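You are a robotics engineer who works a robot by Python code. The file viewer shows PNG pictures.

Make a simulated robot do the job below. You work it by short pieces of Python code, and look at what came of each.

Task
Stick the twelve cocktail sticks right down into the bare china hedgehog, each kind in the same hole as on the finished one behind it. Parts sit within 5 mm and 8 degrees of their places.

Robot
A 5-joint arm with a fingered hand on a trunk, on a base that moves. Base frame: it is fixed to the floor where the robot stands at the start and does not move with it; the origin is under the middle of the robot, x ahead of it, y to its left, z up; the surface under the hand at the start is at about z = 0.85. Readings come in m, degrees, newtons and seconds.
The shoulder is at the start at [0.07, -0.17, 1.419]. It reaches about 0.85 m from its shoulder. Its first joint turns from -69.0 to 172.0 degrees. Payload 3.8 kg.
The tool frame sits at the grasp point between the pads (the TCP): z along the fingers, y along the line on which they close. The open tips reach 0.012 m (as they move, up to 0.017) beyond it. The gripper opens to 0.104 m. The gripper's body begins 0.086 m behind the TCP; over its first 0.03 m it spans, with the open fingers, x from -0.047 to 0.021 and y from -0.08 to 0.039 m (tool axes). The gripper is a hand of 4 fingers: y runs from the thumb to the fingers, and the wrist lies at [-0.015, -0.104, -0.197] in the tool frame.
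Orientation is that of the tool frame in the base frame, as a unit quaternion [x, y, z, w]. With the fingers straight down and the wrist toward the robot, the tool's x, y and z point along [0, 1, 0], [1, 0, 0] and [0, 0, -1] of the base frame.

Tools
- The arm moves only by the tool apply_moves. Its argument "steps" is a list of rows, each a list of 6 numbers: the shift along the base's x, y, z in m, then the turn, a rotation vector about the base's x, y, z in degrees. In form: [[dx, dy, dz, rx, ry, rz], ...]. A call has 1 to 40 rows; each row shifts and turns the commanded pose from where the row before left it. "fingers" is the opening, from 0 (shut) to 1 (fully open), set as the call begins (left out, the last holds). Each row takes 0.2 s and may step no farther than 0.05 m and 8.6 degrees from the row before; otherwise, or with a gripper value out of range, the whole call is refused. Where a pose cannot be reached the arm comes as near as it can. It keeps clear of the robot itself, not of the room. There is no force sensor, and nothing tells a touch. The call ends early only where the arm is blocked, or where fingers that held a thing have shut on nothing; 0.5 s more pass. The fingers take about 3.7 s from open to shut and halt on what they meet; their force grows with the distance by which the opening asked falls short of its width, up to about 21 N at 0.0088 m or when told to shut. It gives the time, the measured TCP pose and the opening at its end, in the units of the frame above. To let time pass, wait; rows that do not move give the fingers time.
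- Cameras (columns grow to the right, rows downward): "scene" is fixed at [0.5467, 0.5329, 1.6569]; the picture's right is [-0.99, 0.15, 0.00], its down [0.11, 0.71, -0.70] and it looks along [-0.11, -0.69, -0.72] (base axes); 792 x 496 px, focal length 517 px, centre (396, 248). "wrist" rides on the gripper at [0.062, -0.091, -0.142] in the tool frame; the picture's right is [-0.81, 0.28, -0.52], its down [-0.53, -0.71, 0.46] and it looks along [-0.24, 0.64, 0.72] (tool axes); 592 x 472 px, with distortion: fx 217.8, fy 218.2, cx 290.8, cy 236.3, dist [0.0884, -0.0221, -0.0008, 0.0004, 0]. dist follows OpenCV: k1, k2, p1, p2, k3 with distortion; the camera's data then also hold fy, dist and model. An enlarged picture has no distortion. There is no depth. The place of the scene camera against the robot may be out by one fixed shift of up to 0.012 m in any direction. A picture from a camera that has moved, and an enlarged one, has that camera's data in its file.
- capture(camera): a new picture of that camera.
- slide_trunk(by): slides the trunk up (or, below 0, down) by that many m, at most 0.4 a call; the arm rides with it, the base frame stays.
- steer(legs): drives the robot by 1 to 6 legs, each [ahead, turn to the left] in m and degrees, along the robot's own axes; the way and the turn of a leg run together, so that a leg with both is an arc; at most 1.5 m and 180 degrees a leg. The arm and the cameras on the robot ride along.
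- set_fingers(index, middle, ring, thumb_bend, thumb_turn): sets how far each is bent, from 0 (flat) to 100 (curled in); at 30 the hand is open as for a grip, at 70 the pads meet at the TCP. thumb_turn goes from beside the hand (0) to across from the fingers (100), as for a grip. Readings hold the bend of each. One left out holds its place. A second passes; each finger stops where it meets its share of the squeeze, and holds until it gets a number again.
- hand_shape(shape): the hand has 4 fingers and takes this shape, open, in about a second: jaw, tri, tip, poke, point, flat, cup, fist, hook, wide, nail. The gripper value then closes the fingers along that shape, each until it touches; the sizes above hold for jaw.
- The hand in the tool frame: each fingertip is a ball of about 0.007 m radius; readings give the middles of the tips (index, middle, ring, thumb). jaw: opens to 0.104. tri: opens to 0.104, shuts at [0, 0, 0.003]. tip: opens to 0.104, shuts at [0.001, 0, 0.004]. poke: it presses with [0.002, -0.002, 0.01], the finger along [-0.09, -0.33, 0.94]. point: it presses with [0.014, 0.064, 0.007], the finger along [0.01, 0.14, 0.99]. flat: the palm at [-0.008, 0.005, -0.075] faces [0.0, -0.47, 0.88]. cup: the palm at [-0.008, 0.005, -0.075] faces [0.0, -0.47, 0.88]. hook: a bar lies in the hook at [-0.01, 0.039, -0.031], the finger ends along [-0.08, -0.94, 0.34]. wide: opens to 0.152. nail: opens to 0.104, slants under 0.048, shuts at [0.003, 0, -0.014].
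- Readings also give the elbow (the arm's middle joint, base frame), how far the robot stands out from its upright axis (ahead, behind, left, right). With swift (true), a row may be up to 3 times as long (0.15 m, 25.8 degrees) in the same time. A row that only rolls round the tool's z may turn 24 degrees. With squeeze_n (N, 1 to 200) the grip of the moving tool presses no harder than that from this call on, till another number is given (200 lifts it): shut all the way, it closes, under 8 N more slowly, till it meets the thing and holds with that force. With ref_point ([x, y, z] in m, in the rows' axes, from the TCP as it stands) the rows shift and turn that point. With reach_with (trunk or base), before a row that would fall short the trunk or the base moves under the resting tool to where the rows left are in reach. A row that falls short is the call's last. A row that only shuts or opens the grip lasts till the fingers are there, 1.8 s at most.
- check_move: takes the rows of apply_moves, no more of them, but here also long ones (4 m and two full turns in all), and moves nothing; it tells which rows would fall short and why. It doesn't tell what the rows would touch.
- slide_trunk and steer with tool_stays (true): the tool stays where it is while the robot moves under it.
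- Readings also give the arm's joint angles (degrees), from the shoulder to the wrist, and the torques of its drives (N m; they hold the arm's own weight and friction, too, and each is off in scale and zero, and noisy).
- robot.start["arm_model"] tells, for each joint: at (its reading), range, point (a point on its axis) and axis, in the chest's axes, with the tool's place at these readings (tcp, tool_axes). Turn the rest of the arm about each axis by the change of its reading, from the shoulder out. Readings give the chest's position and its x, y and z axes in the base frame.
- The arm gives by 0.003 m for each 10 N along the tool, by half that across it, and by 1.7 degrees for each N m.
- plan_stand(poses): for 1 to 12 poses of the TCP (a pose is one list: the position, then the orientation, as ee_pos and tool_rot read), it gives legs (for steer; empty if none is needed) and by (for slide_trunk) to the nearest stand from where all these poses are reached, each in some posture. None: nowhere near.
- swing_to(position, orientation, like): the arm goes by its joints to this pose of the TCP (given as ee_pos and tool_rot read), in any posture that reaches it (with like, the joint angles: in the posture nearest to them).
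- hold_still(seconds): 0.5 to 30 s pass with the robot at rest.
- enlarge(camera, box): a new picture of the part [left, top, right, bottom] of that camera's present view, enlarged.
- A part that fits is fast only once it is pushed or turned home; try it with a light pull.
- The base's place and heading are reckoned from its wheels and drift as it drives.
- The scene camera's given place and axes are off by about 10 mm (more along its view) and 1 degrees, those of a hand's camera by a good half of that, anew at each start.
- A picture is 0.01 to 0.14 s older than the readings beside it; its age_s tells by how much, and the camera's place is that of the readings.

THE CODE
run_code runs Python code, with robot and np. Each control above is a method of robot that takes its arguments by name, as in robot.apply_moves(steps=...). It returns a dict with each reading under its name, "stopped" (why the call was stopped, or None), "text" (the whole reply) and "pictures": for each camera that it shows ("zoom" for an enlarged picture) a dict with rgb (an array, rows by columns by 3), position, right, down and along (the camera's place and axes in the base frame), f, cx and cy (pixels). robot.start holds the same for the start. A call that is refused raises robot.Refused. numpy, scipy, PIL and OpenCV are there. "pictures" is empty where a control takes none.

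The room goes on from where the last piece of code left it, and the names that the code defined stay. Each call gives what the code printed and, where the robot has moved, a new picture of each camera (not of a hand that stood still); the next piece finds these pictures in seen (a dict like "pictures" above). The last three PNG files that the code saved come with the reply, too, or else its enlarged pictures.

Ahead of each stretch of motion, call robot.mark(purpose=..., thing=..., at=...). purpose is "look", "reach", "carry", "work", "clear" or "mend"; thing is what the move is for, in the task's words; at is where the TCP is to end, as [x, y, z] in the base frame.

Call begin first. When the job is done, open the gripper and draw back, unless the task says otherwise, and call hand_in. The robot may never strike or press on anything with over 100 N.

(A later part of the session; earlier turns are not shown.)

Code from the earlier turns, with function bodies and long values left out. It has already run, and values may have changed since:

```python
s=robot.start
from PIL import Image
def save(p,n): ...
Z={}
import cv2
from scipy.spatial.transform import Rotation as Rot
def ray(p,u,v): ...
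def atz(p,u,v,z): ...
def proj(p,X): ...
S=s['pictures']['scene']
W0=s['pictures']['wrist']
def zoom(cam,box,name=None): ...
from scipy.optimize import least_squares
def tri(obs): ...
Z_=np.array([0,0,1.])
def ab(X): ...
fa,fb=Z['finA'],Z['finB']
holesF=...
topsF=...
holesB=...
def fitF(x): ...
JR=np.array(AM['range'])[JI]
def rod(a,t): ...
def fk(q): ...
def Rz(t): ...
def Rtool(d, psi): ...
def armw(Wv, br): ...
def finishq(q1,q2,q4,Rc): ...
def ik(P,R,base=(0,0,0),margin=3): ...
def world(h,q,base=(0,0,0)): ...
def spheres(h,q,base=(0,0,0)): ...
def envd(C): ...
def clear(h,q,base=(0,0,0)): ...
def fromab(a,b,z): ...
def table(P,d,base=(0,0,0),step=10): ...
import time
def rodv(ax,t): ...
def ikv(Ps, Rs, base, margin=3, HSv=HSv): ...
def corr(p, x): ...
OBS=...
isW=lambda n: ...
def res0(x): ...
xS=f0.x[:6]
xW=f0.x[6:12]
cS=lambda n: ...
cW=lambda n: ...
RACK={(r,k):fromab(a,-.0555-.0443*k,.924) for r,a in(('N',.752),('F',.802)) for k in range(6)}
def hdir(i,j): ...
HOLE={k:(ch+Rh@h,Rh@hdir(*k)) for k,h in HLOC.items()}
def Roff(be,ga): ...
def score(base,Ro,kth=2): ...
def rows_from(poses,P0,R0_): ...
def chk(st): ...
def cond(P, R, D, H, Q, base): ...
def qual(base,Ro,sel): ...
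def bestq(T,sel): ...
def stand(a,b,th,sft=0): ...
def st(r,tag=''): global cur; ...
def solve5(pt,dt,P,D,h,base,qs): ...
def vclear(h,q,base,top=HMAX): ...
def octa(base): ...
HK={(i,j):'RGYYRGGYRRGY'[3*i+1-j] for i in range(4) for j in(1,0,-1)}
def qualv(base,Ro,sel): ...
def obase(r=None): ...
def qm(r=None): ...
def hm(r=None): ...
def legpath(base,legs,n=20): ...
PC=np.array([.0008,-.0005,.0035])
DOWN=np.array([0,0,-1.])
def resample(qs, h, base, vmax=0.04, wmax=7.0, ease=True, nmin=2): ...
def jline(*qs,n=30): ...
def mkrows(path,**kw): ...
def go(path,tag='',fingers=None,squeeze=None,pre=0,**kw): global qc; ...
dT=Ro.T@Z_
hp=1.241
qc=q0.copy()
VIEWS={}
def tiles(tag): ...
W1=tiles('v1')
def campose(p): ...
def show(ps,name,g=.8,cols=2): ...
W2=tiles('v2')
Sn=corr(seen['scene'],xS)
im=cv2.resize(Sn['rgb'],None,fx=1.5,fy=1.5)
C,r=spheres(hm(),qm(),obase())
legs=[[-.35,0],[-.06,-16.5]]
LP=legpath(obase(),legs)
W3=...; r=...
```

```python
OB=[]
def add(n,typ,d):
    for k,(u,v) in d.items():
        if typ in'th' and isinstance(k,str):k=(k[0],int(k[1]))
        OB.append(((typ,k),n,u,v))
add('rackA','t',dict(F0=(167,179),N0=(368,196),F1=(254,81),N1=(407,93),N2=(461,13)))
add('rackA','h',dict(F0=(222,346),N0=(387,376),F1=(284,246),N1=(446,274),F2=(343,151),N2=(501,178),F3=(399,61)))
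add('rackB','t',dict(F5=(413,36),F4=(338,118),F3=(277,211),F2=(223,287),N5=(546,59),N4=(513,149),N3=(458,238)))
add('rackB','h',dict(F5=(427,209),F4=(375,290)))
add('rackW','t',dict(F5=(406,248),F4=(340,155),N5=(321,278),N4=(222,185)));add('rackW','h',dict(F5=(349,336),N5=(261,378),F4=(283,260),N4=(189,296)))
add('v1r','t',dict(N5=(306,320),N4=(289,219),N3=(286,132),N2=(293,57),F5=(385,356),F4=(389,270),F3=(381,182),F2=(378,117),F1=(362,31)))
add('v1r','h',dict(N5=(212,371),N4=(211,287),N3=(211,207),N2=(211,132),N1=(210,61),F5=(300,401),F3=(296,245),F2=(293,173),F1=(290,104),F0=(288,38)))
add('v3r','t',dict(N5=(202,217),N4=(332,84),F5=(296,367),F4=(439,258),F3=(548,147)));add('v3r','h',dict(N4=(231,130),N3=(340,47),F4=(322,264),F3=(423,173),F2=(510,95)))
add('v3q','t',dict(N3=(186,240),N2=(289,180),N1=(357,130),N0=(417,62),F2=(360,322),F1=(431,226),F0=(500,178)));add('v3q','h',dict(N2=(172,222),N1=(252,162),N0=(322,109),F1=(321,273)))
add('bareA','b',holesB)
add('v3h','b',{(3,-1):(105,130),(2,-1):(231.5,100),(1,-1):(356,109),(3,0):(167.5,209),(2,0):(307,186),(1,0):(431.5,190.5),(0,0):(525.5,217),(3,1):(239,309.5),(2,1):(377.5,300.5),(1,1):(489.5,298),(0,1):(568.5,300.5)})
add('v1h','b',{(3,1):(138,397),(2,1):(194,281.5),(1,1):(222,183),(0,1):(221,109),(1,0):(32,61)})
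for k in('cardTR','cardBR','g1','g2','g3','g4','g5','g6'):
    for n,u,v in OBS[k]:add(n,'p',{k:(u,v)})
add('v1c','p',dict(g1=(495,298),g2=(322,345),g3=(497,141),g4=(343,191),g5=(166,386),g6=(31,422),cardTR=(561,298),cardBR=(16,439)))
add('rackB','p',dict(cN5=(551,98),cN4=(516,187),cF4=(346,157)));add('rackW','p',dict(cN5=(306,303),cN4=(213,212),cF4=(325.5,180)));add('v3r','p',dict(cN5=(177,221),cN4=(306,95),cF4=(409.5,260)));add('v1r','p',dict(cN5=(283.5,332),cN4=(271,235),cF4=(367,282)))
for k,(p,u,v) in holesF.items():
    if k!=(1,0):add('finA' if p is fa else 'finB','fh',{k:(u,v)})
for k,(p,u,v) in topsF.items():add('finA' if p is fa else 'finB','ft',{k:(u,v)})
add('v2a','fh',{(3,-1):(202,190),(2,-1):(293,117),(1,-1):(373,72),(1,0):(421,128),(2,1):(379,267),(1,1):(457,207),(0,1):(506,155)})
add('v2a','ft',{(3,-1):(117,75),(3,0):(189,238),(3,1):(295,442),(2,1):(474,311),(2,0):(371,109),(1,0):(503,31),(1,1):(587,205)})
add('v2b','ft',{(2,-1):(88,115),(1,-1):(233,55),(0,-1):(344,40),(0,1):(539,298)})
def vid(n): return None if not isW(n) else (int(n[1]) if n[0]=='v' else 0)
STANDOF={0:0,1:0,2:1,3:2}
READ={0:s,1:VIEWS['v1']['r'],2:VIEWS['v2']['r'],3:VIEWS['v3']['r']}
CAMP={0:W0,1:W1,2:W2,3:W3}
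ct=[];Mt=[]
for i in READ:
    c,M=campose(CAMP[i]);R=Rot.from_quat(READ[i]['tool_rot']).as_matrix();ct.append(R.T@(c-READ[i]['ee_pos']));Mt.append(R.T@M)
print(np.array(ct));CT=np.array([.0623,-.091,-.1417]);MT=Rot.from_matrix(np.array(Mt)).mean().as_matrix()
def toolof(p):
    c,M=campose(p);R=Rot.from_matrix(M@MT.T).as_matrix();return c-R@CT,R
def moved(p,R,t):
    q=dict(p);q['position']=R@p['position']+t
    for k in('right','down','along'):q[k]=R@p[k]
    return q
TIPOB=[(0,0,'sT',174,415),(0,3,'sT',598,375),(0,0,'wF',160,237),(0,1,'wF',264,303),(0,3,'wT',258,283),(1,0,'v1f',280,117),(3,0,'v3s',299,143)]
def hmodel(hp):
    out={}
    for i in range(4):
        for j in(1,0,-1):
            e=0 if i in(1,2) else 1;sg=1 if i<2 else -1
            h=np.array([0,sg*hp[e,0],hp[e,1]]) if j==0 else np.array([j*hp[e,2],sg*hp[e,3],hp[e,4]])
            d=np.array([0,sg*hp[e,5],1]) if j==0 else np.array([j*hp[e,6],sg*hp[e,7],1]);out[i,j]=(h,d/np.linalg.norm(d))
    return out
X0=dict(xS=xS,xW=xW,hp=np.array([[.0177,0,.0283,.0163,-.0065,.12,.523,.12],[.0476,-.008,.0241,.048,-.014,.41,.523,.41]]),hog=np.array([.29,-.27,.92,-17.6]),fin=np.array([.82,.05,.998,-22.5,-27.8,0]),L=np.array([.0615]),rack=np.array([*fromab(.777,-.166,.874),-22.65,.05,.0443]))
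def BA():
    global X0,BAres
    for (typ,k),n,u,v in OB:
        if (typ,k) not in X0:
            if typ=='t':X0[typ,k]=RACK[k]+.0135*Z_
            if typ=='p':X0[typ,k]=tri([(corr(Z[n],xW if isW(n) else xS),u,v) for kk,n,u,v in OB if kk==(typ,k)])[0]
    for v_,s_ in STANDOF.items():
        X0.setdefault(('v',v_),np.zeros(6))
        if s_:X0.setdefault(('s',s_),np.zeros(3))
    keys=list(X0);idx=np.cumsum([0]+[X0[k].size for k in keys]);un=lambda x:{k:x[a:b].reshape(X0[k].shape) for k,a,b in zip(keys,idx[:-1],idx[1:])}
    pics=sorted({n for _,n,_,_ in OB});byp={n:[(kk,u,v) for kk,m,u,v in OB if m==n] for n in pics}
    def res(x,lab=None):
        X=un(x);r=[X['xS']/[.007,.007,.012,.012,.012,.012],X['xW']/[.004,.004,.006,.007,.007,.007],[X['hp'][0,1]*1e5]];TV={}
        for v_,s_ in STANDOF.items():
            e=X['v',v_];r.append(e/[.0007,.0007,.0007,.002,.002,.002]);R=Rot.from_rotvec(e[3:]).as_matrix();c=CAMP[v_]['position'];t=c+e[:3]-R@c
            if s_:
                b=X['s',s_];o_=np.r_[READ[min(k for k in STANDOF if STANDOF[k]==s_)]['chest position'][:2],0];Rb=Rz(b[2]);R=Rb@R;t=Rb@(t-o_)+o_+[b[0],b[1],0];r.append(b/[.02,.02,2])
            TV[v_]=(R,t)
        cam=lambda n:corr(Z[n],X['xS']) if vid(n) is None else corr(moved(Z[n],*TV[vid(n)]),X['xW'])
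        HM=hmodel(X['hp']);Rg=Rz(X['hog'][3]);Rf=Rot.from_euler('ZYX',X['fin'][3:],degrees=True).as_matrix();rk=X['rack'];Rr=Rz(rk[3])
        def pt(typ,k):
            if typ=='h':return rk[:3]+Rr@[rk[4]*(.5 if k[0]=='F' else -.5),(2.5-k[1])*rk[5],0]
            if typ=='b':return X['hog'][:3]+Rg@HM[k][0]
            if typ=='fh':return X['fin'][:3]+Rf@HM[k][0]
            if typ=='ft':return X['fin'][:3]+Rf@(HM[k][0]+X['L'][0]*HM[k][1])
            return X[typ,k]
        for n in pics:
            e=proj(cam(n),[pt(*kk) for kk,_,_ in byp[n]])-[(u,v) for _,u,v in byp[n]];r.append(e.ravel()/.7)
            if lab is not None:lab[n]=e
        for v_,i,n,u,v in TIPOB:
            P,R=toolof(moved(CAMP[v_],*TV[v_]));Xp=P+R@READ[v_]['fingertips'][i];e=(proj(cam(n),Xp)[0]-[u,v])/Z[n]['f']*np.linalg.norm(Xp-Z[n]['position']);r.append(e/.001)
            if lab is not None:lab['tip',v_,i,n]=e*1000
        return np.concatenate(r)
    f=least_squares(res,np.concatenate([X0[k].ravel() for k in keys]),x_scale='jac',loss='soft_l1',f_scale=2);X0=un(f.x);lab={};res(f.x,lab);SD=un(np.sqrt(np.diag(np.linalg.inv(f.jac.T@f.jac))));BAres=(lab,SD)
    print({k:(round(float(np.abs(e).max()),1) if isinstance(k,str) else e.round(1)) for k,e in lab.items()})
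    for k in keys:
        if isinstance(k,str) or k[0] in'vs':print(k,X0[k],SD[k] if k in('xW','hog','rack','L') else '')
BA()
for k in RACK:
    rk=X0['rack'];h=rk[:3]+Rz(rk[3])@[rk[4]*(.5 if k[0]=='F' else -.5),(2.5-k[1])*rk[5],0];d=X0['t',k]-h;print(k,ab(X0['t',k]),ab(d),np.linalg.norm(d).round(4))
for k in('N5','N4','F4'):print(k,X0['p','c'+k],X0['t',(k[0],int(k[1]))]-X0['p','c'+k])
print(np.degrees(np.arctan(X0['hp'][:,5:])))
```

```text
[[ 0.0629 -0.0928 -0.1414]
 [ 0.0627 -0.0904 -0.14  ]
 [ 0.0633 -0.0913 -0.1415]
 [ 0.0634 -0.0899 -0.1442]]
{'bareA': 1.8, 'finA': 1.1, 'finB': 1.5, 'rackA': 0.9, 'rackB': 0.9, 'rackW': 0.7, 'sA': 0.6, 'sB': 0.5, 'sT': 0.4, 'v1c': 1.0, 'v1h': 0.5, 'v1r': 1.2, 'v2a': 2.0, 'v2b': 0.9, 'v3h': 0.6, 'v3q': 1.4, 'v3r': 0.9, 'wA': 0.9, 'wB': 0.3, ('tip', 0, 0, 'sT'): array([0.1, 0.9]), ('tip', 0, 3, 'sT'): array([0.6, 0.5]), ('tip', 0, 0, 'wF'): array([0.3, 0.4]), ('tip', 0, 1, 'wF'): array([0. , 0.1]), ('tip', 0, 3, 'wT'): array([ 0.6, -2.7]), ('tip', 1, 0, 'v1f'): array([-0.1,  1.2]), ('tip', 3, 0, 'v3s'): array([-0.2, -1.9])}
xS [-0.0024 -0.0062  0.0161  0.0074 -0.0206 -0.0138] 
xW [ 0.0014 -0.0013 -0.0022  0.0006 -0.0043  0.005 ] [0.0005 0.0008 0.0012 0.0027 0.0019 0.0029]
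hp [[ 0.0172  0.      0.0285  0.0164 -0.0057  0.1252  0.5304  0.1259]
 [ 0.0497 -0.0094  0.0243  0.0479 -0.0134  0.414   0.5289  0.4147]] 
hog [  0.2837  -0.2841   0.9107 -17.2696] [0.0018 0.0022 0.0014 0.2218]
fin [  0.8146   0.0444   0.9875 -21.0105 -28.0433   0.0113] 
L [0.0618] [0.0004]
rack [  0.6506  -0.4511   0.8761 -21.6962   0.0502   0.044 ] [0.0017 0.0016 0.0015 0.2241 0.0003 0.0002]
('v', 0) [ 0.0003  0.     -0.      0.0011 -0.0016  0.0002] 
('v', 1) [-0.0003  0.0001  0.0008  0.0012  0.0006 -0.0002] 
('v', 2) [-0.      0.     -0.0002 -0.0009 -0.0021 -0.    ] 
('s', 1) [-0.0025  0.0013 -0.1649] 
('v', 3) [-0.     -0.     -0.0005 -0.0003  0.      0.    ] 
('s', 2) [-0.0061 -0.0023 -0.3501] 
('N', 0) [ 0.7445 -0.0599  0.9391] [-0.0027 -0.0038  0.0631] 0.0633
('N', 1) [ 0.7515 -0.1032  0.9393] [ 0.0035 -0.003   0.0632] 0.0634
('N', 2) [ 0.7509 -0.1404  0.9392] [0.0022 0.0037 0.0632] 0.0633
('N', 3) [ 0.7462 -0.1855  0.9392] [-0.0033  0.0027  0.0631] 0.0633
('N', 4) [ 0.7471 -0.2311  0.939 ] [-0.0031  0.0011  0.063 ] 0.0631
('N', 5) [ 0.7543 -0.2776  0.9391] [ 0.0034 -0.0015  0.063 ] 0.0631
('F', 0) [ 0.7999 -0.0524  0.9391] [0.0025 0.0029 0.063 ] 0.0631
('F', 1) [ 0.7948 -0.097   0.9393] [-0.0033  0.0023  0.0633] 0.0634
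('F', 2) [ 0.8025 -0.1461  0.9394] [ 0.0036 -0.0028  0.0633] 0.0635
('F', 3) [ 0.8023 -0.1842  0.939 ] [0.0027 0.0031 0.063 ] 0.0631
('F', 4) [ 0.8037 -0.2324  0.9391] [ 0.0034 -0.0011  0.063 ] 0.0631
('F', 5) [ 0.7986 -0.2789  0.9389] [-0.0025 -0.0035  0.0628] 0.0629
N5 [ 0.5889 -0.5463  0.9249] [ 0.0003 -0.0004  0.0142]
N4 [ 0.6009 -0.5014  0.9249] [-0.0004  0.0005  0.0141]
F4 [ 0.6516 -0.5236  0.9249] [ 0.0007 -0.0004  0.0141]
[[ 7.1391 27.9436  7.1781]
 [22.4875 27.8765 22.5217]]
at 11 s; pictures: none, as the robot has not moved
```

```python
def setmap():
    global xS,xW,HOLE,RH,RT,HM
    xS=X0['xS'];xW=X0['xW'];HM=hmodel(X0['hp']);Rg=Rz(X0['hog'][3]);HOLE={k:(X0['hog'][:3]+Rg@h,Rg@d) for k,(h,d) in HM.items()};rk=X0['rack']
    RH={k:rk[:3]+Rz(rk[3])@[rk[4]*(.5 if k[0]=='F' else -.5),(2.5-k[1])*rk[5],0] for k in RACK};RT={k:X0['t',k] for k in RACK}
    for k in RACK: RACK[k]=RT[k]-.0141*unit(RT[k]-RH[k])
def unit(v): return np.array(v)/np.linalg.norm(v)
setmap()
def setdrift(b,o_):
    global DR,Dt
    DR=Rz(b[2]);o_=np.array([o_[0],o_[1],0]);Dt=o_-DR@o_+[b[0],b[1],0]
setdrift(X0['s',2],READ[3]['chest position'])
def wbase():
    b=obase();p=DR@[b[0],b[1],0]+Dt;return (p[0],p[1],b[2]+np.degrees(np.arctan2(DR[1,0],DR[0,0])))
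def wc(p): return corr(p,xS) if abs(p['position'][1]-.5329)<1e-3 else corr(moved(p,DR,Dt),xW)
def tool():
    return toolof(moved(robot.capture(camera='wrist')['pictures']['wrist'],DR,Dt))
def zat(cam,X,w=None):
    # enlarged picture around the world point X, with the corrected camera
    p=wc(robot.capture(camera=cam)['pictures'][cam]);u,v=proj(p,X)[0];Hh,Ww=p['rgb'].shape[:2];w=w or Ww/6;h=w*Hh/Ww
    u=np.clip(u,w/2,Ww-w/2);v=np.clip(v,h/2,Hh-h/2);raw=zoom(cam,[u-w/2,v-h/2,u+w/2,v+h/2]);q=wc(raw);q['raw']=raw;return q
def over(p,pts=(),circ=(),lines=(),g=.75):
    im=(255*(p['rgb']/255.)**g).astype(np.uint8).copy();I=lambda uv:tuple(int(x) for x in np.round(np.array(uv)*16))
    for X in pts:
        u,v=proj(p,X)[0]
        for a,b in[((-9,0),(-4,0)),((4,0),(9,0)),((0,-9),(0,-4)),((0,4),(0,9))]:cv2.line(im,I((u+a[0],v+a[1])),I((u+b[0],v+b[1])),(0,255,255),1,cv2.LINE_AA,4)
    for X,rr in circ: cv2.circle(im,I(proj(p,X)[0]),int(16*rr*p['f']/((X-p['position'])@p['along'])),(255,255,0),1,cv2.LINE_AA,4)
    for a,b in lines: cv2.line(im,I(proj(p,a)[0]),I(proj(p,b)[0]),(255,0,255),1,cv2.LINE_AA,4)
    return im
def trunk(h,tag='trunk'):
    r=st(robot.slide_trunk(by=float(round(h-hm(),4))),tag)
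    if r['stopped']: raise RuntimeError(r['stopped'])
print(ab(X0['p','cardTR']),ab(X0['p','cardBR']),wbase(),vclear(hp,qm(),wbase(),hm()))
trunk(hp)
P,R=tool();print(P+R@PC-RACK['N',5],world(hm(),qc,wbase())[0]-P)
tips=lambda P,R:[P+R@cur['fingertips'][i] for i in(0,3)]
a=zat('wrist',RACK['N',5]+[0,0,.01],130);b=zat('scene',RACK['N',5]+[0,0,.025],80)
show([over(a,list(RT.values())+list(RH.values()),[(t,.007) for t in tips(P,R)]),over(b,list(RT.values()),[(t,.007) for t in tips(P,R)])],'a')
```

```text
[ 0.6178 -0.3323  1.1166] [ 0.4678 -0.3318  0.8588] (np.float64(-0.20152125321113842), np.float64(-0.4057364177115803), np.float64(51.52162789617716)) (63, 18)
trunk t 13.3 stopped None ee [0.5868, -0.5443, 0.9718] open 0.0275 q [-49.9, 100.3, 38.6, 64.2, 60.8] base [-0.1937, -0.4022, 52.1] chest [-0.1959, -0.4024, 1.2406]
[-0.0103 -0.0053  0.0436] [0.0004 0.0012 0.    ]
at 13 s; pictures: scene, wrist, a.png
```

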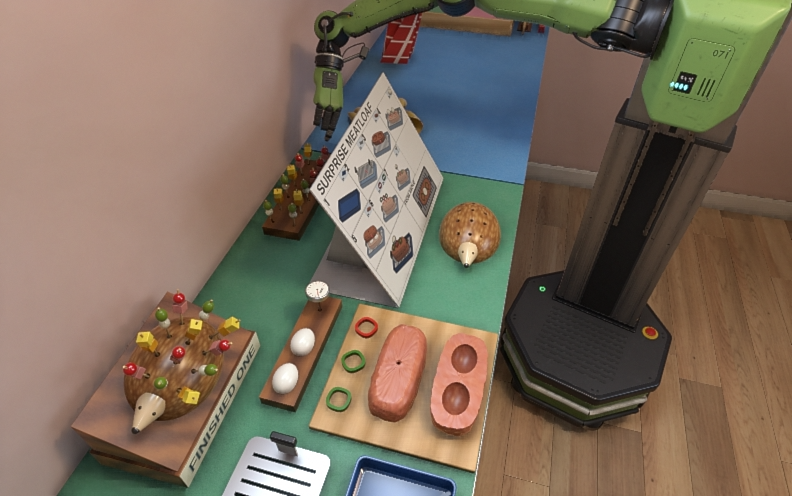

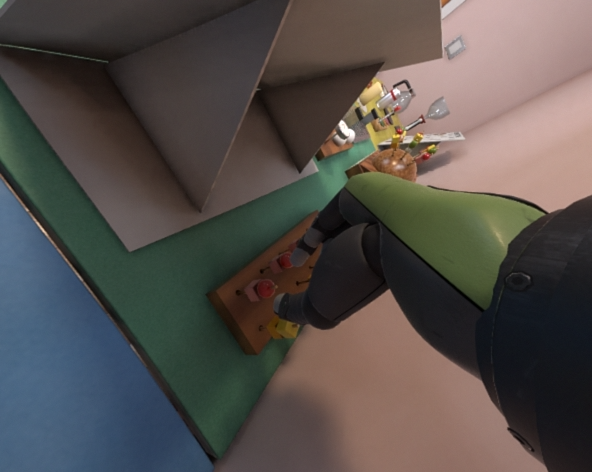

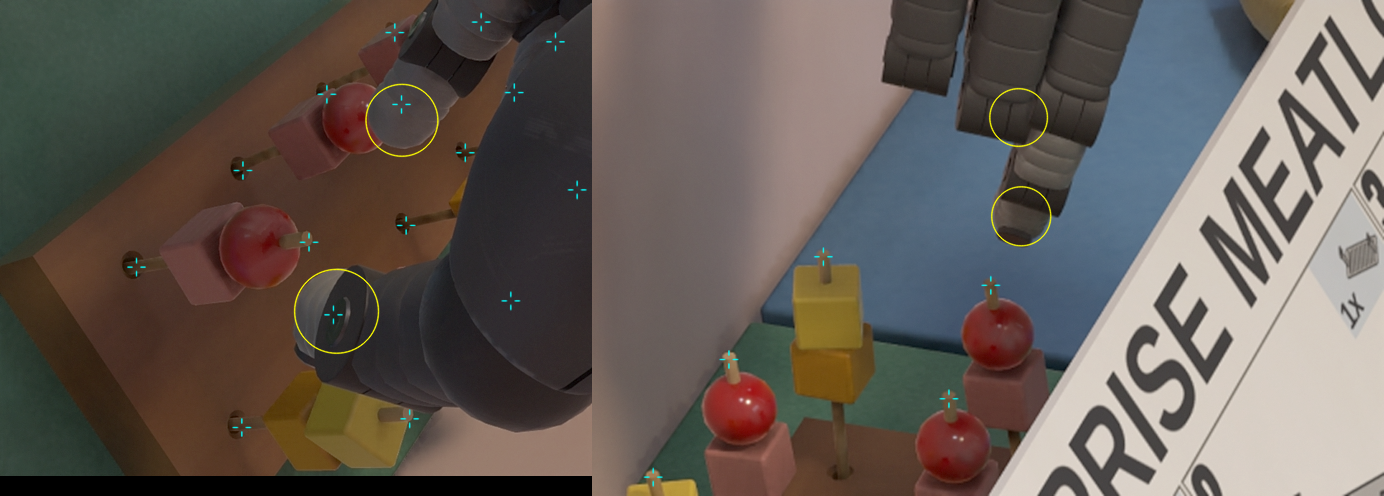

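```python
def newview(i,standi):
    STANDOF[i]=standi;READ[i]={k:v for k,v in cur.items() if k!='pictures'};CAMP[i]=robot.capture(camera='wrist')['pictures']['wrist']
def vid(n):
    import re
    return None if not isW(n) else (int(re.match(r'v(\d+)',n).group(1)) if n[0]=='v' else 0)
newview(4,2);Z['v4r']=a['raw'];Z['v4s']=b['raw']
add('v4r','h',dict(N5=(134,264),N4=(241,166),F5=(238,424),F4=(403,222)));add('v4r','t',dict(N5=(305,238),N3=(392,29)));add('v4r','p',dict(cN5=(260,246)))
TIPOB=[t for t in TIPOB if t[2] not in('wT','v3s')]+[(4,0,'v4r',399,116),(4,0,'v4s',428,217),(4,3,'v4r',335,311)]
BA();setmap();setdrift(X0['s',2],READ[3]['chest position'])
def cart(pt,dt,pts,dirs,err=None,n=8):
    # joint path that takes the tool point pt / direction dt through world points and directions; err = model minus measured
    b=wbase();h=hm();P,R,_=world(h,qc,b);e=np.zeros(3) if err is None else err[0];ed=np.zeros(3) if err is None else err[1]
    pts=[P+R@pt]+[np.array(p)+e for p in pts];dirs=[R@dt]+[unit(np.array(d)+ed) for d in dirs];path=[qc]
    for i in range(len(pts)-1):
        for t in np.linspace(0,1,n+1)[1:]:
            q,er=solve5(pt,dt,pts[i]+t*(pts[i+1]-pts[i]),unit(dirs[i]+t*(dirs[i+1]-dirs[i])),h,b,path[-1]);assert er<.05,er
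            assert np.all(q>JR[:,0]+.7) and np.all(q<JR[:,1]-.7),q
            path.append(q)
    return np.array(path)
def errof(pt,dt,P,R):
    Pm,Rm,_=world(hm(),qc,wbase());return Pm+Rm@pt-(P+R@pt),Rm@dt-R@dt
PC=np.array([.0004,-.0005,.0036]);P,R=tool();P=P+X0['v',4][:3];err=errof(PC,dT,P,R);print(err)
k=('N',5);tgt=RACK[k]+[0,0,.0005];tgt=tgt+R[:,1]*np.clip((RH[k]-tgt)@R[:,1]*.5,-.001,.001)
path=cart(PC,dT,[tgt+.026*Z_,tgt],[DOWN,DOWN],err);print(path[-1],min(clear(hm(),q,wbase()) for q in path))
go(path,'down',vmax=.012,wmax=3)
def lookpick(k):
    P,R=tool();print('pinch - item',P+R@PC-RACK[k])
    a=zat('wrist',RACK[k]-[0,0,.012],120);b=zat('scene',RACK[k],66)
    show([over(a,[RT[k],RH[k]],[(P+R@PC,.0082)]),over(b,[RT[k]],[(t,.007) for t in tips(P,R)])],'a');return a,b
a,b=lookpick(k)
```

```text
{'bareA': 1.9, 'finA': 1.1, 'finB': 1.5, 'rackA': 0.9, 'rackB': 1.0, 'rackW': 0.8, 'sA': 0.6, 'sB': 0.5, 'sT': 0.4, 'v1c': 1.0, 'v1h': 0.5, 'v1r': 1.1, 'v2a': 2.0, 'v2b': 0.9, 'v3h': 0.7, 'v3q': 1.8, 'v3r': 1.0, 'v4r': 89.0, 'wA': 0.9, 'wB': 0.4, ('tip', 0, 0, 'sT'): array([0. , 0.9]), ('tip', 0, 3, 'sT'): array([-0.4,  0.6]), ('tip', 0, 0, 'wF'): array([0.3, 0.2]), ('tip', 0, 1, 'wF'): array([-0.1, -0.1]), ('tip', 1, 0, 'v1f'): array([-0.1,  0.7]), ('tip', 4, 0, 'v4r'): array([0.5, 0.3]), ('tip', 4, 0, 'v4s'): array([-0. , -2.1]), ('tip', 4, 3, 'v4r'): array([ 0.3, -0.8])}
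xS [-0.0015 -0.0022  0.0065  0.0075 -0.0207 -0.0143] 
xW [ 0.0014 -0.001  -0.004   0.0013 -0.0046  0.0051] [0.0005 0.0007 0.0011 0.0027 0.0019 0.0029]
hp [[ 0.0173 -0.      0.0288  0.0165 -0.0058  0.1253  0.5307  0.126 ]
 [ 0.0501 -0.0095  0.0245  0.0483 -0.0135  0.4141  0.5292  0.4148]] 
hog [  0.2821  -0.2811   0.909  -17.2375] [0.0017 0.0019 0.0011 0.2226]
fin [  0.8173   0.0501   0.9862 -20.9817 -28.0254   0.0056] 
L [0.0623] [0.0003]
rack [  0.6521  -0.4493   0.8741 -21.6657   0.0506   0.0444] [0.0015 0.0015 0.0012 0.225  0.0002 0.0002]
('v', 0) [ 0.0005  0.0001 -0.0005  0.0013 -0.0012  0.0002] 
('v', 1) [-0.0005 -0.      0.0008  0.0013  0.0007 -0.0002] 
('v', 2) [-0.      0.     -0.0002 -0.0009 -0.0022 -0.0001] 
('s', 1) [-0.0007  0.0076 -0.1603] 
('v', 3) [-0.      0.0003 -0.0005  0.0004 -0.0004  0.0007] 
('s', 2) [-0.0051 -0.0009 -0.3926] 
('v', 4) [ 0.     -0.0003  0.0004 -0.0003  0.0002 -0.0007] 
(array([ 0.0004,  0.0014, -0.0004]), array([ 0.0003, -0.0006, -0.    ]))
[-50.1624  98.3698  48.429   44.5125  70.8203] (np.float64(0.043805088084138716), 15)
down (7 rows) t 15.0 stopped None ee [0.5971, -0.5375, 0.928] open 0.0275 q [-50.4, 98.6, 48.2, 44.7, 71.1] base [-0.1936, -0.4022, 52.1] chest [-0.1956, -0.4025, 1.2405]
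   q-qc [-0.24  0.23 -0.23  0.19  0.28]
pinch - item [ 0.0013  0.0013 -0.0006]
at 15 s; pictures: scene, wrist, a.png
```

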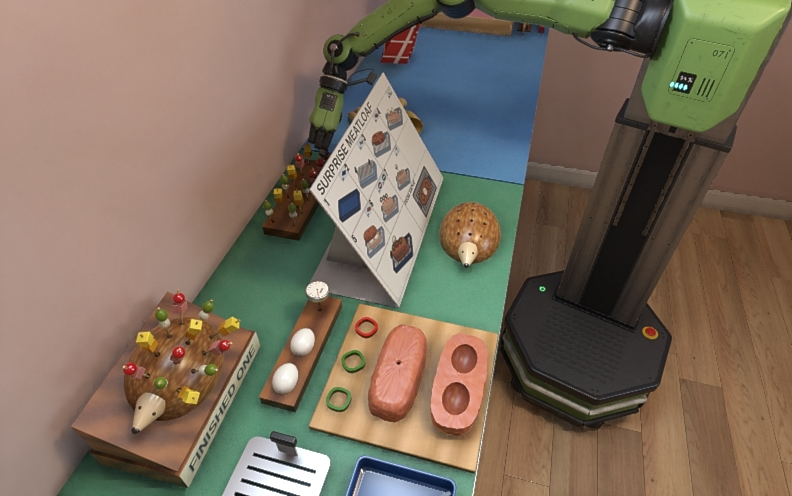

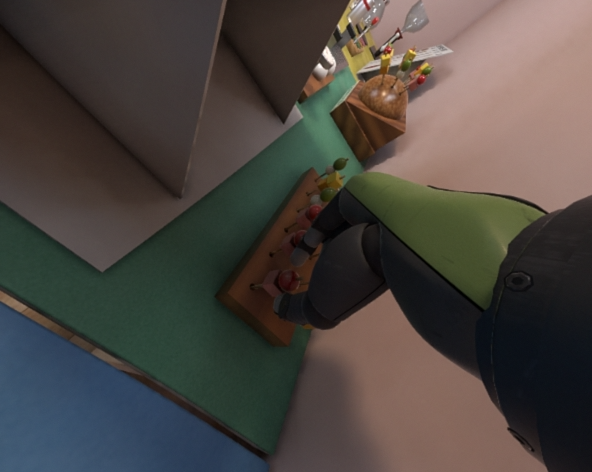

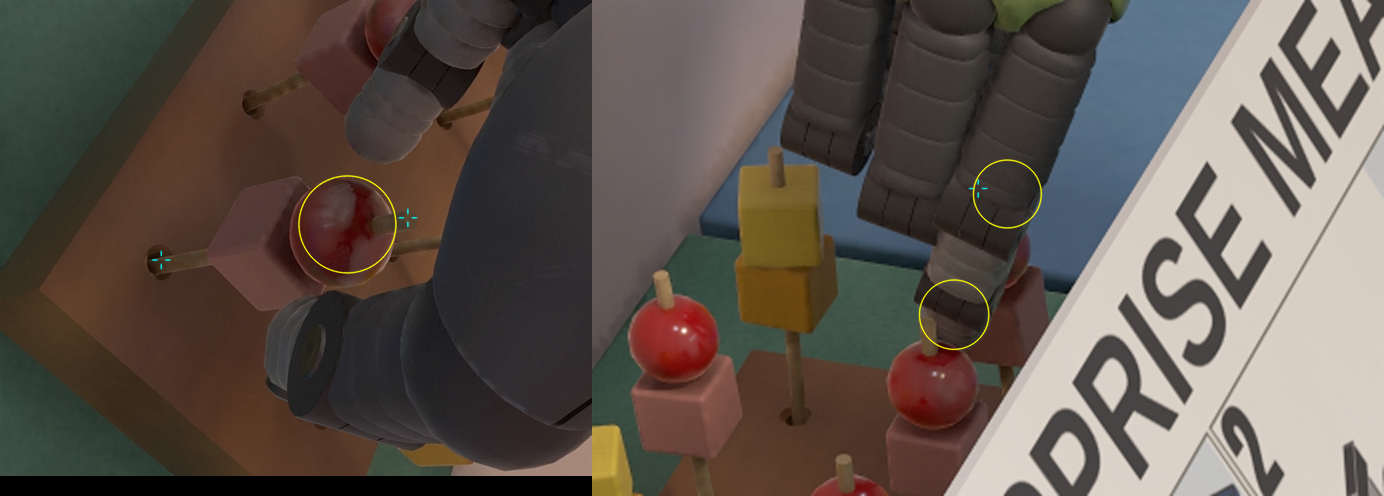

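```python
OB[:]=[o_ for o_ in OB if not(o_[1]=='v4r' and o_[0]==('t',('N',3)))]
r=st(robot.apply_moves(steps=[[0.]*6],fingers=0,squeeze_n=10),'close');print(r['fingertips'],r['bend'])
a,b=lookpick(k)
```

```text
close t 16.5 stopped None ee [0.5971, -0.5374, 0.9282] open 0.0116 q [-50.3, 98.5, 48.1, 44.7, 71.0] base [-0.1936, -0.4022, 52.1] chest [-0.1956, -0.4024, 1.2405]
[[0.002, 0.0136, 0.0042], [-0.0092, -0.0028, -0.052], [-0.0243, -0.0072, -0.061], [-0.0002, -0.0146, 0.0032]] [64.0, 96.0, 99.0, 65.0, 100.0]
pinch - item [ 0.0013  0.0014 -0.0003]
at 17 s; pictures: scene, wrist, a.png
```

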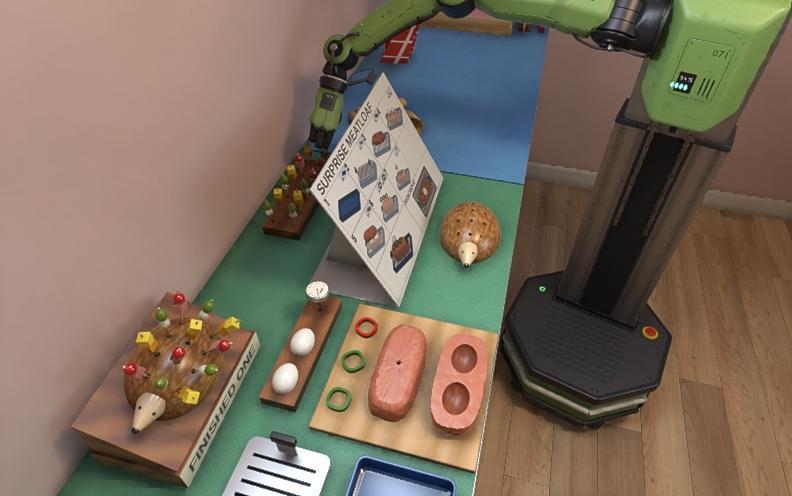

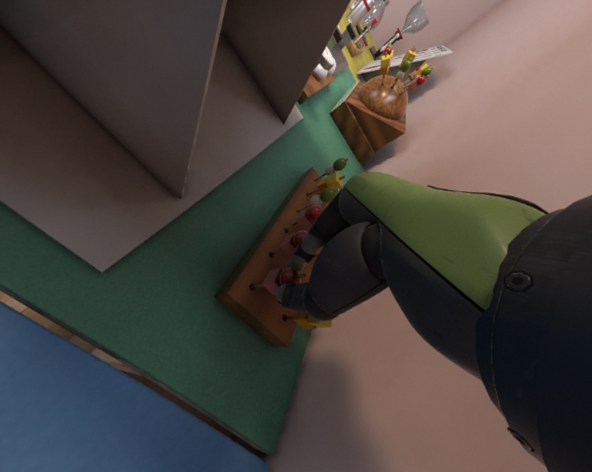

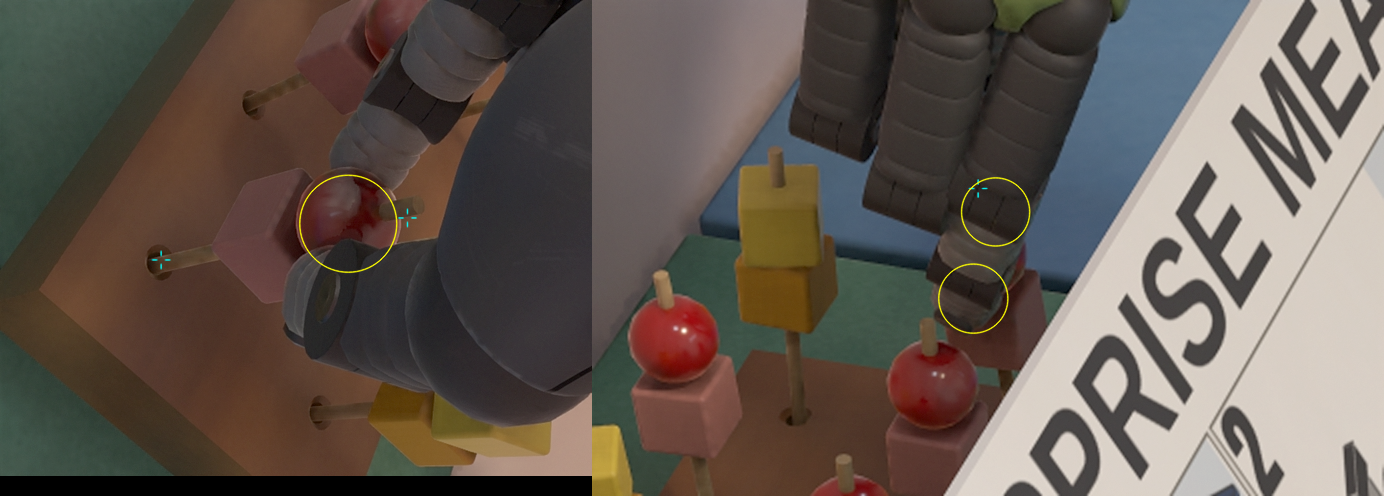

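```python
PC=np.array([.0009,-.0005,.0037]);SC=corr(S,xS)['position'];PLACED=[]
def minrot(a,b):
    c=np.cross(a,b);sn=np.linalg.norm(c);return np.eye(3) if sn<1e-9 else rod(c/sn,np.arctan2(sn,a@b))
def sight(C,r,X,cam=None):
    d=unit((SC if cam is None else cam)-X);t=((C-X)@d).clip(0);return (np.linalg.norm(C-X-t[:,None]*d,axis=1)-r).min()
def stickS(h,d,L=.0622): return np.array([h+(L-.002)*d,h+(L-.0141)*d,h+(L-.03)*d,h+.012*d]),np.array([.003,.0115,.012,.003])
def placedS():
    if not PLACED:return np.zeros((1,3)),np.zeros(1)
    a=[stickS(*HOLE[k]) for k in PLACED];return np.vstack([x[0] for x in a]),np.concatenate([x[1] for x in a])
def holeopts(k,dt,base,step=2):
    h,d=HOLE[k];psis=np.arange(-180,180,step);Ro=minrot(dt,Z_);R=np.array([Rtool(-d,p)@Ro for p in psis]);P=np.tile(h+.062*d,(len(R),1))-R@PC
    I,H,Q,C,_=ikv(P,R,base,margin=3)
    if len(I)==0:return np.zeros((0,13))
    cw,ca=cond(P[I],R[I],np.tile(-d,(len(I),1)),H,Q,base);jm=np.minimum(Q-JR[:,0],JR[:,1]-Q).min(1);out=[];Cp,rp=placedS()
    for n in range(len(I)):
        Cs,r=spheres(H[n],Q[n],base);sg=sight(Cs,r,h+.005*d);nb=(np.linalg.norm((Cs-.014*d)[:,None]-Cp,axis=2)-r[:,None]-rp).min()
        out.append([psis[I[n]],H[n],*Q[n],C[n]*1000,cw[n],ca[n],sg*1000,min(nb*1000,99),min(jm[n]/10,C[n]/.03,.8/cw[n])])
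    return np.array(out)
def popts(T,n=99,qmin=.8):
    T=T[T[:,-1]>qmin];T=T[np.lexsort((T[:,0],T[:,3]>55))]
    for r in T[::max(1,len(T)//n)]:print('   psi %4d h %.3f'%(r[0],r[1]),r[2:7].round(0),'clear %d cw %.2f ca %.2f sight %d nb %d Q %.1f'%tuple(r[7:]))
P,R=tool();dt=R.T@unit(RH[k]-(P+R@PC));print(dt,dT)
for hk in[k_ for k_ in HK if HK[k_]=='R']:
    print(hk);popts(holeopts(hk,dt,wbase()),8)
```

```text
[ 0.3153 -0.0016  0.949 ] [0.2588 0.     0.9659]
(0, 1)
   psi   22 h 1.428 [  26.   16.   73. -101.   11.] clear 54 cw 0.17 ca 0.02 sight 30 nb 99 Q 1.4
   psi   84 h 1.234 [-50. 138.  93.  31. 115.] clear 76 cw 0.43 ca -0.05 sight 6 nb 99 Q 0.9
   psi   86 h 1.225 [-49. 138.  93.  32. 114.] clear 76 cw 0.44 ca -0.04 sight 6 nb 99 Q 0.9
   psi   88 h 1.215 [-48. 137.  93.  35. 112.] clear 75 cw 0.45 ca -0.02 sight 6 nb 99 Q 1.0
   psi   90 h 1.205 [-47. 137.  92.  37. 111.] clear 72 cw 0.46 ca -0.01 sight 6 nb 99 Q 1.0
   psi   92 h 1.195 [-45. 136.  92.  39. 109.] clear 70 cw 0.46 ca 0.01 sight 6 nb 99 Q 1.1
   psi   94 h 1.184 [-44. 136.  91.  41. 108.] clear 67 cw 0.47 ca 0.02 sight 7 nb 99 Q 1.1
   psi   96 h 1.172 [-43. 135.  91.  44. 107.] clear 64 cw 0.47 ca 0.04 sight 7 nb 99 Q 1.2
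   psi   98 h 1.158 [-41. 135.  90.  46. 106.] clear 60 cw 0.47 ca 0.06 sight 8 nb 99 Q 1.2
   psi  100 h 1.142 [-39. 135.  89.  49. 105.] clear 56 cw 0.46 ca 0.08 sight 8 nb 99 Q 1.2
   psi  102 h 1.123 [-37. 135.  88.  53. 105.] clear 52 cw 0.46 ca 0.10 sight 7 nb 99 Q 1.2
(1, 0)
   psi   50 h 1.341 [   1.   20.  129. -100.   -1.] clear 109 cw 0.25 ca 0.04 sight 15 nb 99 Q 1.5
   psi   52 h 1.374 [ -3.  20. 126. -92.  -2.] clear 109 cw 0.23 ca 0.05 sight 14 nb 99 Q 1.8
   psi   54 h 1.407 [ -5.  19. 121. -85.  -3.] clear 109 cw 0.21 ca 0.05 sight 14 nb 99 Q 2.3
   psi   56 h 1.442 [ -7.  18. 116. -77.  -5.] clear 109 cw 0.20 ca 0.05 sight 14 nb 99 Q 2.8
   psi   78 h 1.320 [-55. 138. 131. -40. 105.] clear 109 cw 0.59 ca -0.51 sight 13 nb 99 Q 0.9
   psi   80 h 1.317 [-54. 137. 131. -38. 102.] clear 109 cw 0.81 ca -0.67 sight 13 nb 99 Q 1.0
(2, -1)
   psi   98 h 1.391 [-34.  19. 133. -47. -45.] clear 97 cw 0.10 ca -0.02 sight 37 nb 99 Q 1.1
(3, 1)
   psi   82 h 1.396 [-44.  68.  96.  23.  55.] clear 47 cw 0.98 ca -0.76 sight 41 nb 99 Q 0.8
   psi   84 h 1.394 [-44.  68.  95.  25.  54.] clear 45 cw 0.91 ca -0.71 sight 41 nb 99 Q 0.9
   psi   86 h 1.391 [-44.  68.  95.  27.  53.] clear 42 cw 0.86 ca -0.67 sight 41 nb 99 Q 0.9
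   psi   88 h 1.388 [-44.  69.  94.  29.  52.] clear 39 cw 0.82 ca -0.63 sight 41 nb 99 Q 1.0
   psi   90 h 1.385 [-44.  69.  94.  31.  51.] clear 37 cw 0.78 ca -0.60 sight 41 nb 99 Q 1.0
   psi   92 h 1.381 [-44.  70.  93.  32.  50.] clear 34 cw 0.75 ca -0.57 sight 41 nb 99 Q 1.1
   psi   94 h 1.378 [-44.  70.  93.  34.  48.] clear 31 cw 0.72 ca -0.55 sight 41 nb 99 Q 1.1
   psi   96 h 1.375 [-44.  71.  92.  36.  47.] clear 28 cw 0.70 ca -0.53 sight 41 nb 99 Q 1.0
   psi   98 h 1.371 [-44.  71.  92.  38.  46.] clear 26 cw 0.68 ca -0.51 sight 41 nb 99 Q 0.9
at 17 s; pictures: none, as the robot has not moved
```

```python
hk=(1,0);robot.mark(purpose='carry',thing='cherry and ham cocktail stick',at=[float(x) for x in HOLE[hk][0]+.052*HOLE[hk][1]])
trunk(1.46,'lift')
def lookheld():
    P,R=tool();c=P+R@PC;tp=c+.066*(R@dt)
    a=zat('wrist',c+.025*(R@dt),99);b=zat('scene',c+.03*(R@dt),66)
    show([over(a,[tp],[(c,.009)]),over(b,[tp],[(c,.009)])],'a');print(proj(a,tp),proj(b,tp));return a,b
a,b=lookheld();print(cur['fingertips'])
```

```text
lift t 19.6 stopped None ee [0.5974, -0.5374, 1.1459] open 0.0115 q [-50.3, 98.5, 48.0, 45.0, 71.0] base [-0.1936, -0.4022, 52.1] chest [-0.1947, -0.4033, 1.4591]
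[[130.3453 273.7768]] [[429.4245 428.5717]]
[[0.002, 0.0136, 0.0042], [-0.0081, -0.0021, -0.0589], [-0.0246, -0.0042, -0.0655], [-0.0002, -0.0146, 0.0032]]
at 20 s; pictures: scene, wrist, a.png
```

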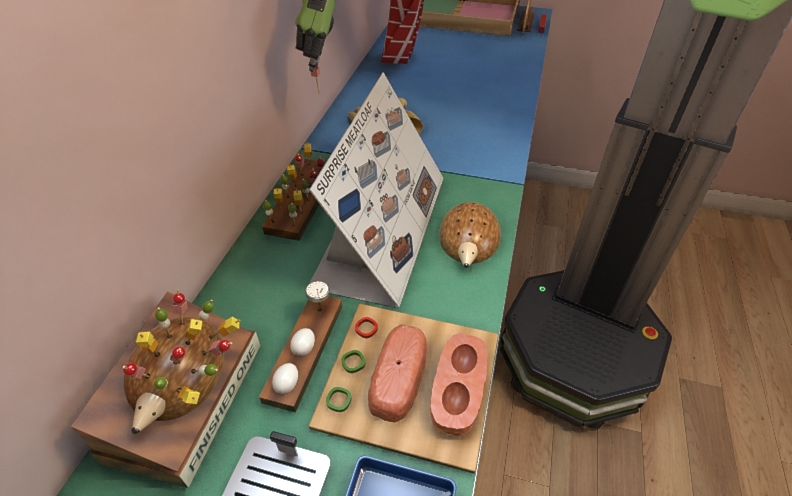

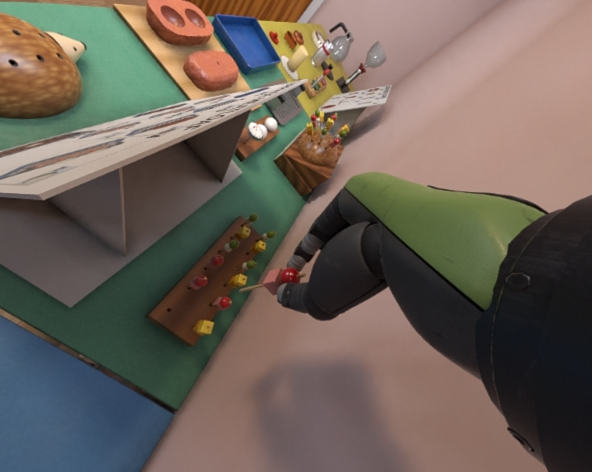

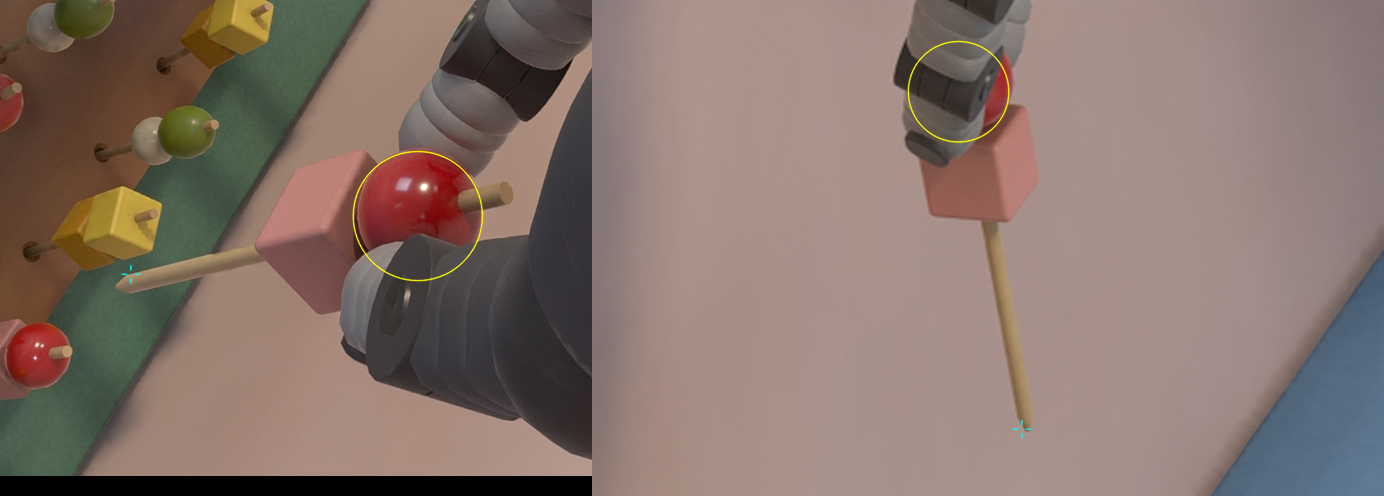

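```python
LT=None
def fitheld(a,b,wtip=None,wcen=None,wtop=None,stip=None,sline=(),wline=(),Lt=None):
    P,R=toolof(moved(a['raw'],DR,Dt))
    def ld(p,A,B,uv,o=0):
        A,B=proj(p,[A,B])+o;n=unit([B[1]-A[1],A[0]-B[0]]);return (np.array(uv)-A)@n
    def f(x):
        c=x[:3];d=unit([x[3],x[4],1]);L=x[5];W=lambda t:P+R@(c+t*d);o=x[6:8]
        r=[(c-PC)/.001,o/8,[(L-(Lt or .068))/(.0001 if Lt else .01)]]
        if wtip:r.append(proj(a,W(L))[0]-wtip)
        if wcen:r.append((proj(a,W(0))[0]-wcen)/1.5)
        if wtop:r.append(proj(a,W(-.0141))[0]-wtop)
        if stip:r.append((proj(b,W(L))[0]+o-stip)/1.5)
        r.append([ld(b,W(0),W(L),uv,o) for uv in sline]);r.append([ld(a,W(0),W(L),uv) for uv in wline])
        return np.concatenate(r)
    r=least_squares(f,np.r_[PC,dt[0]/dt[2],dt[1]/dt[2],.068,0,0],x_scale='jac');x=r.x;sd=np.sqrt(np.diag(np.linalg.inv(r.jac.T@r.jac)))
    d=unit([x[3],x[4],1]);print('held c',x[:3],'d',d,'L',x[5].round(4),'scene off',x[6:].round(1),'sd',sd[3:6],'res',r.fun.round(1));return x[:3],d,x[5]
cH,dt,LT=fitheld(a,b,(116,287),(420,213),(506,193),(435,434),[(398,228),(431,410)],[(250,256)])
def hogd(C):
    L=(C-[X0['hog'][0],X0['hog'][1],.85])@Rz(X0['hog'][3]);ax=np.array([.066,.098,.06]);n=np.linalg.norm(L/ax,axis=1);d=(n-1)/np.linalg.norm(L/ax**2,axis=1)*n
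    return np.minimum(d,np.linalg.norm(L-[0,.1,.025],axis=1)-.03)
LEFT=[k_ for k_ in RACK if k_!=('N',5)]
def allclear(h,q,base,held=None,parts=False):
    p,R,pts=world(h,q,base);C,r=spheres(h,q,base)
    if held is not None: C=np.vstack([C,p+np.array([held[0]+t*held[1] for t in(.016,.04,.055,.068)])@R.T]);r=np.r_[r,.013,.003,.003,.002]
    Cp,rp=placedS();Cr=np.array([RACK[k_] for k_ in LEFT]+[fromab(.76,.36,.95)]);rr=np.r_[[.014]*len(LEFT),.14]
    d1=(envd(C)-r).min();d2=min((hogd(C)-r).min(),(np.linalg.norm(C[:,None]-np.vstack([Cp,Cr]),axis=2)-r[:,None]-np.r_[rp,rr]).min())
    L=(C-[base[0],base[1],h])@Rz(base[2]);bx=lambda lo,hi:np.linalg.norm(np.maximum(0,np.maximum(lo-L,L-hi)),axis=1)
    d3=(np.minimum(bx(np.array([-.2,-.105,-.22]),np.array([.15,.105,.12])),bx(np.array([-.27,-.14,-1.5]),np.array([-.075,.14,.1])))-r)[4:].min()
    return (d1,d2,d3) if parts else min(d1,d2)
def bez(cp,n=41):
    from math import comb
    t=np.linspace(0,1,n)[:,None];m=len(cp)-1;return sum(comb(m,i)*t**i*(1-t)**(m-i)*np.array(cp[i]) for i in range(m+1))
def plan(qa,qb,h,base,held=None,ta=None,tb=None,m1=.05,m2=.05,seed=None):
    # smooth joint path from qa to qb; ta / tb: joint offsets that fix the way it leaves and arrives
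    N=29;ca=allclear(h,qa,base,held,1);cb=allclear(h,qb,base,held,1);Pa=world(h,qa,base)[0];Pb=world(h,qb,base)[0]
    mk=lambda x,n:bez([qa]+([qa+ta] if ta is not None else [])+[x[:5],x[5:]]+([qb+tb] if tb is not None else [])+[qb],n)
    def f(x):
        Q=mk(x,N);W=[world(h,q,base) for q in Q];P=np.array([w[0] for w in W]);c=np.array([allclear(h,q,base,held,1) for q in Q])
        da=np.linalg.norm(P-Pa,axis=1);db=np.linalg.norm(P-Pb,axis=1);need=lambda j,m:np.minimum(m,np.minimum(ca[j]+.3*da,cb[j]+.3*db))
        return np.concatenate([np.diff(P,axis=0).ravel()*3,np.diff(Q,axis=0).ravel()*.008,30*np.maximum(0,need(0,m1)-c[:,0]),30*np.maximum(0,need(1,m2)-c[:,1]),30*np.maximum(0,need(2,.02)-c[:,2]),.2*np.maximum(0,np.maximum(np.minimum(JR[:,0]+4,np.minimum(qa,qb))-Q,Q-np.maximum(JR[:,1]-4,np.maximum(qa,qb)))).ravel(),.1*np.maximum(0,min(24,qa[2],qb[2])-Q[:,2])])
    best=None
    for up in([np.zeros(5),np.array([15,0,0,30,0]),np.array([0,25,0,-25,0])] if seed is None else [seed]):
        r=least_squares(f,np.r_[qa+(qb-qa)/3+up,qa+(qb-qa)*2/3+up],x_scale=10,diff_step=None,max_nfev=30,ftol=1e-3)
        if best is None or r.cost<best.cost:best=r
    Q=mk(best.x,81);c=np.array([allclear(h,q,base,held,1) for q in Q]);P=np.array([world(h,q,base)[0] for q in Q])
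    print('plan: length %.2f, clear env/hog/self'%np.linalg.norm(np.diff(P,axis=0),axis=1).sum(),(c.min(0)*1000).round(),'at',c.argmin(0),'zmax %.3f'%P[:,2].max());return Q,c.min(0)
tipT=cH+LT*dt;hh,hd=HOLE[hk]
qi,e=solve5(tipT,dt,hh+.015*hd,-hd,hm(),wbase(),np.array([-7,18,116,-77,-5.]));qu,_=solve5(tipT,dt,hh+.035*hd,-hd,hm(),wbase(),qi);print(qi,e)
t0=time.time();path,c=plan(qc,qi,hm(),wbase(),(cH,dt),tb=(qu-qi)*2.5);print(time.time()-t0)
for q in path[::8]:print(q.round(0),ab(world(hm(),q,wbase())[0]),(world(hm(),q,wbase())[1]@dt)[2].round(2))
rows=mkrows(path);print(len(rows),chk(rows))
```

```text
held c [ 0.0007 -0.0006  0.002 ] d [ 0.3064 -0.0308  0.9514] L 0.0705 scene off [ 2.5 -2.5] sd [0.0053 0.0051 0.0007] res [-0.2 -0.1 -1.7  0.3 -0.3  0.3  0.2  0.6  2.9 -0.2 -2.   0.4  0.6 -0.1  0.9 -0.4  0.9]
[ -7.7763  18.0723 116.8097 -75.9495  -3.6959] 4.0283207565602687e-13
plan: length 0.66, clear env/hog/self [50. 15. 57.] at [36 80 80] zmax 1.222
6.377988576889038
[-50.  98.  48.  45.  71.] [ 0.7544 -0.2737  1.1457] -1.0
[-41.  95.  69.  11.  47.] [ 0.7577 -0.2025  1.1401] -0.93
[-32.  92.  84.  -4.  35.] [ 0.7142 -0.1373  1.17  ] -0.84
[-25.  89.  94.  -9.  28.] [ 0.6593 -0.0884  1.2008] -0.8
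[-19.  83. 101. -13.  24.] [ 0.6096 -0.0582  1.2195] -0.78
[-14.  73. 107. -18.  21.] [ 0.5724 -0.0433  1.2191] -0.77
[-10.  61. 111. -28.  17.] [ 0.5442 -0.0414  1.1937] -0.79
[ -8.  48. 115. -43.  11.] [ 0.5111 -0.0527  1.1426] -0.87
[ -7.  34. 117. -59.   5.] [ 0.4592 -0.0767  1.0791] -0.96
[ -7.  23. 118. -72.  -1.] [ 0.3977 -0.1056  1.0265] -1.0
[ -8.  18. 117. -76.  -4.] [ 0.3662 -0.1222  0.9959] -0.99
21 every row is in reach
at 20 s; pictures: scene, wrist
```

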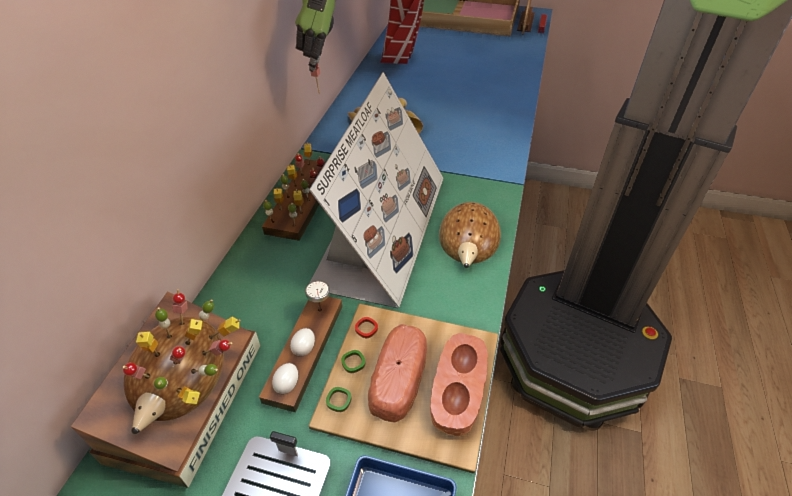

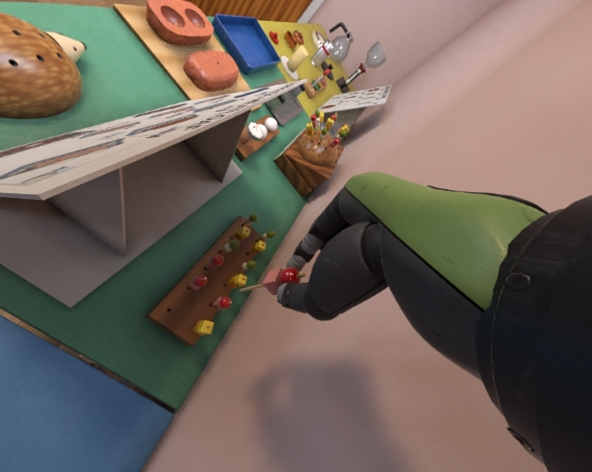

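```python
go(path,'carry',vmax=.033,wmax=6)
def lookhole(w=110,ws=66):
    P,R=tool();hh,hd=HOLE[hk];tp=P+R@(cH+LT*dt);e=tp-hh;print('tip over hole %.1f mm, lateral'%(e@hd*1000),((e-(e@hd)*hd)*1000).round(1),'angle %.1f'%np.degrees(np.arccos(-(R@dt)@hd)))
    a=zat('wrist',(hh*1.3+P+R@cH)/2.3,w);b=zat('scene',hh+.028*hd,ws);H=[x[0] for x in HOLE.values()]
    show([over(a,H+[tp],[(P+R@cH,.009)],g=.9),over(b,[hh,tp],[(P+R@cH,.009)],g=.9)],'a');print('wrist tip,hole,cen',proj(a,[tp,hh,P+R@cH]).round(1).tolist(),'scene tip,hole',(proj(b,[tp,hh])+[592,0]).round(1).tolist());return a,b
a,b=lookhole(130)
```

```text
carry (25 rows) t 24.9 stopped None ee [0.294, -0.2512, 0.9957] open 0.0115 q [-7.9, 18.3, 117.0, -76.1, -3.6] base [-0.1937, -0.4022, 52.1] chest [-0.1952, -0.4031, 1.4595]
   q-qc [-0.12  0.23  0.19 -0.15  0.1 ]
tip over hole 15.6 mm, lateral [-1.2 -0.1  0.1] angle 0.2
wrist tip,hole,cen [[227.4, 256.4], [191.1, 265.5], [463.8, 199.0]] scene tip,hole [[987.6, 293.6], [973.2, 352.4]]
at 25 s; pictures: scene, wrist, a.png
```

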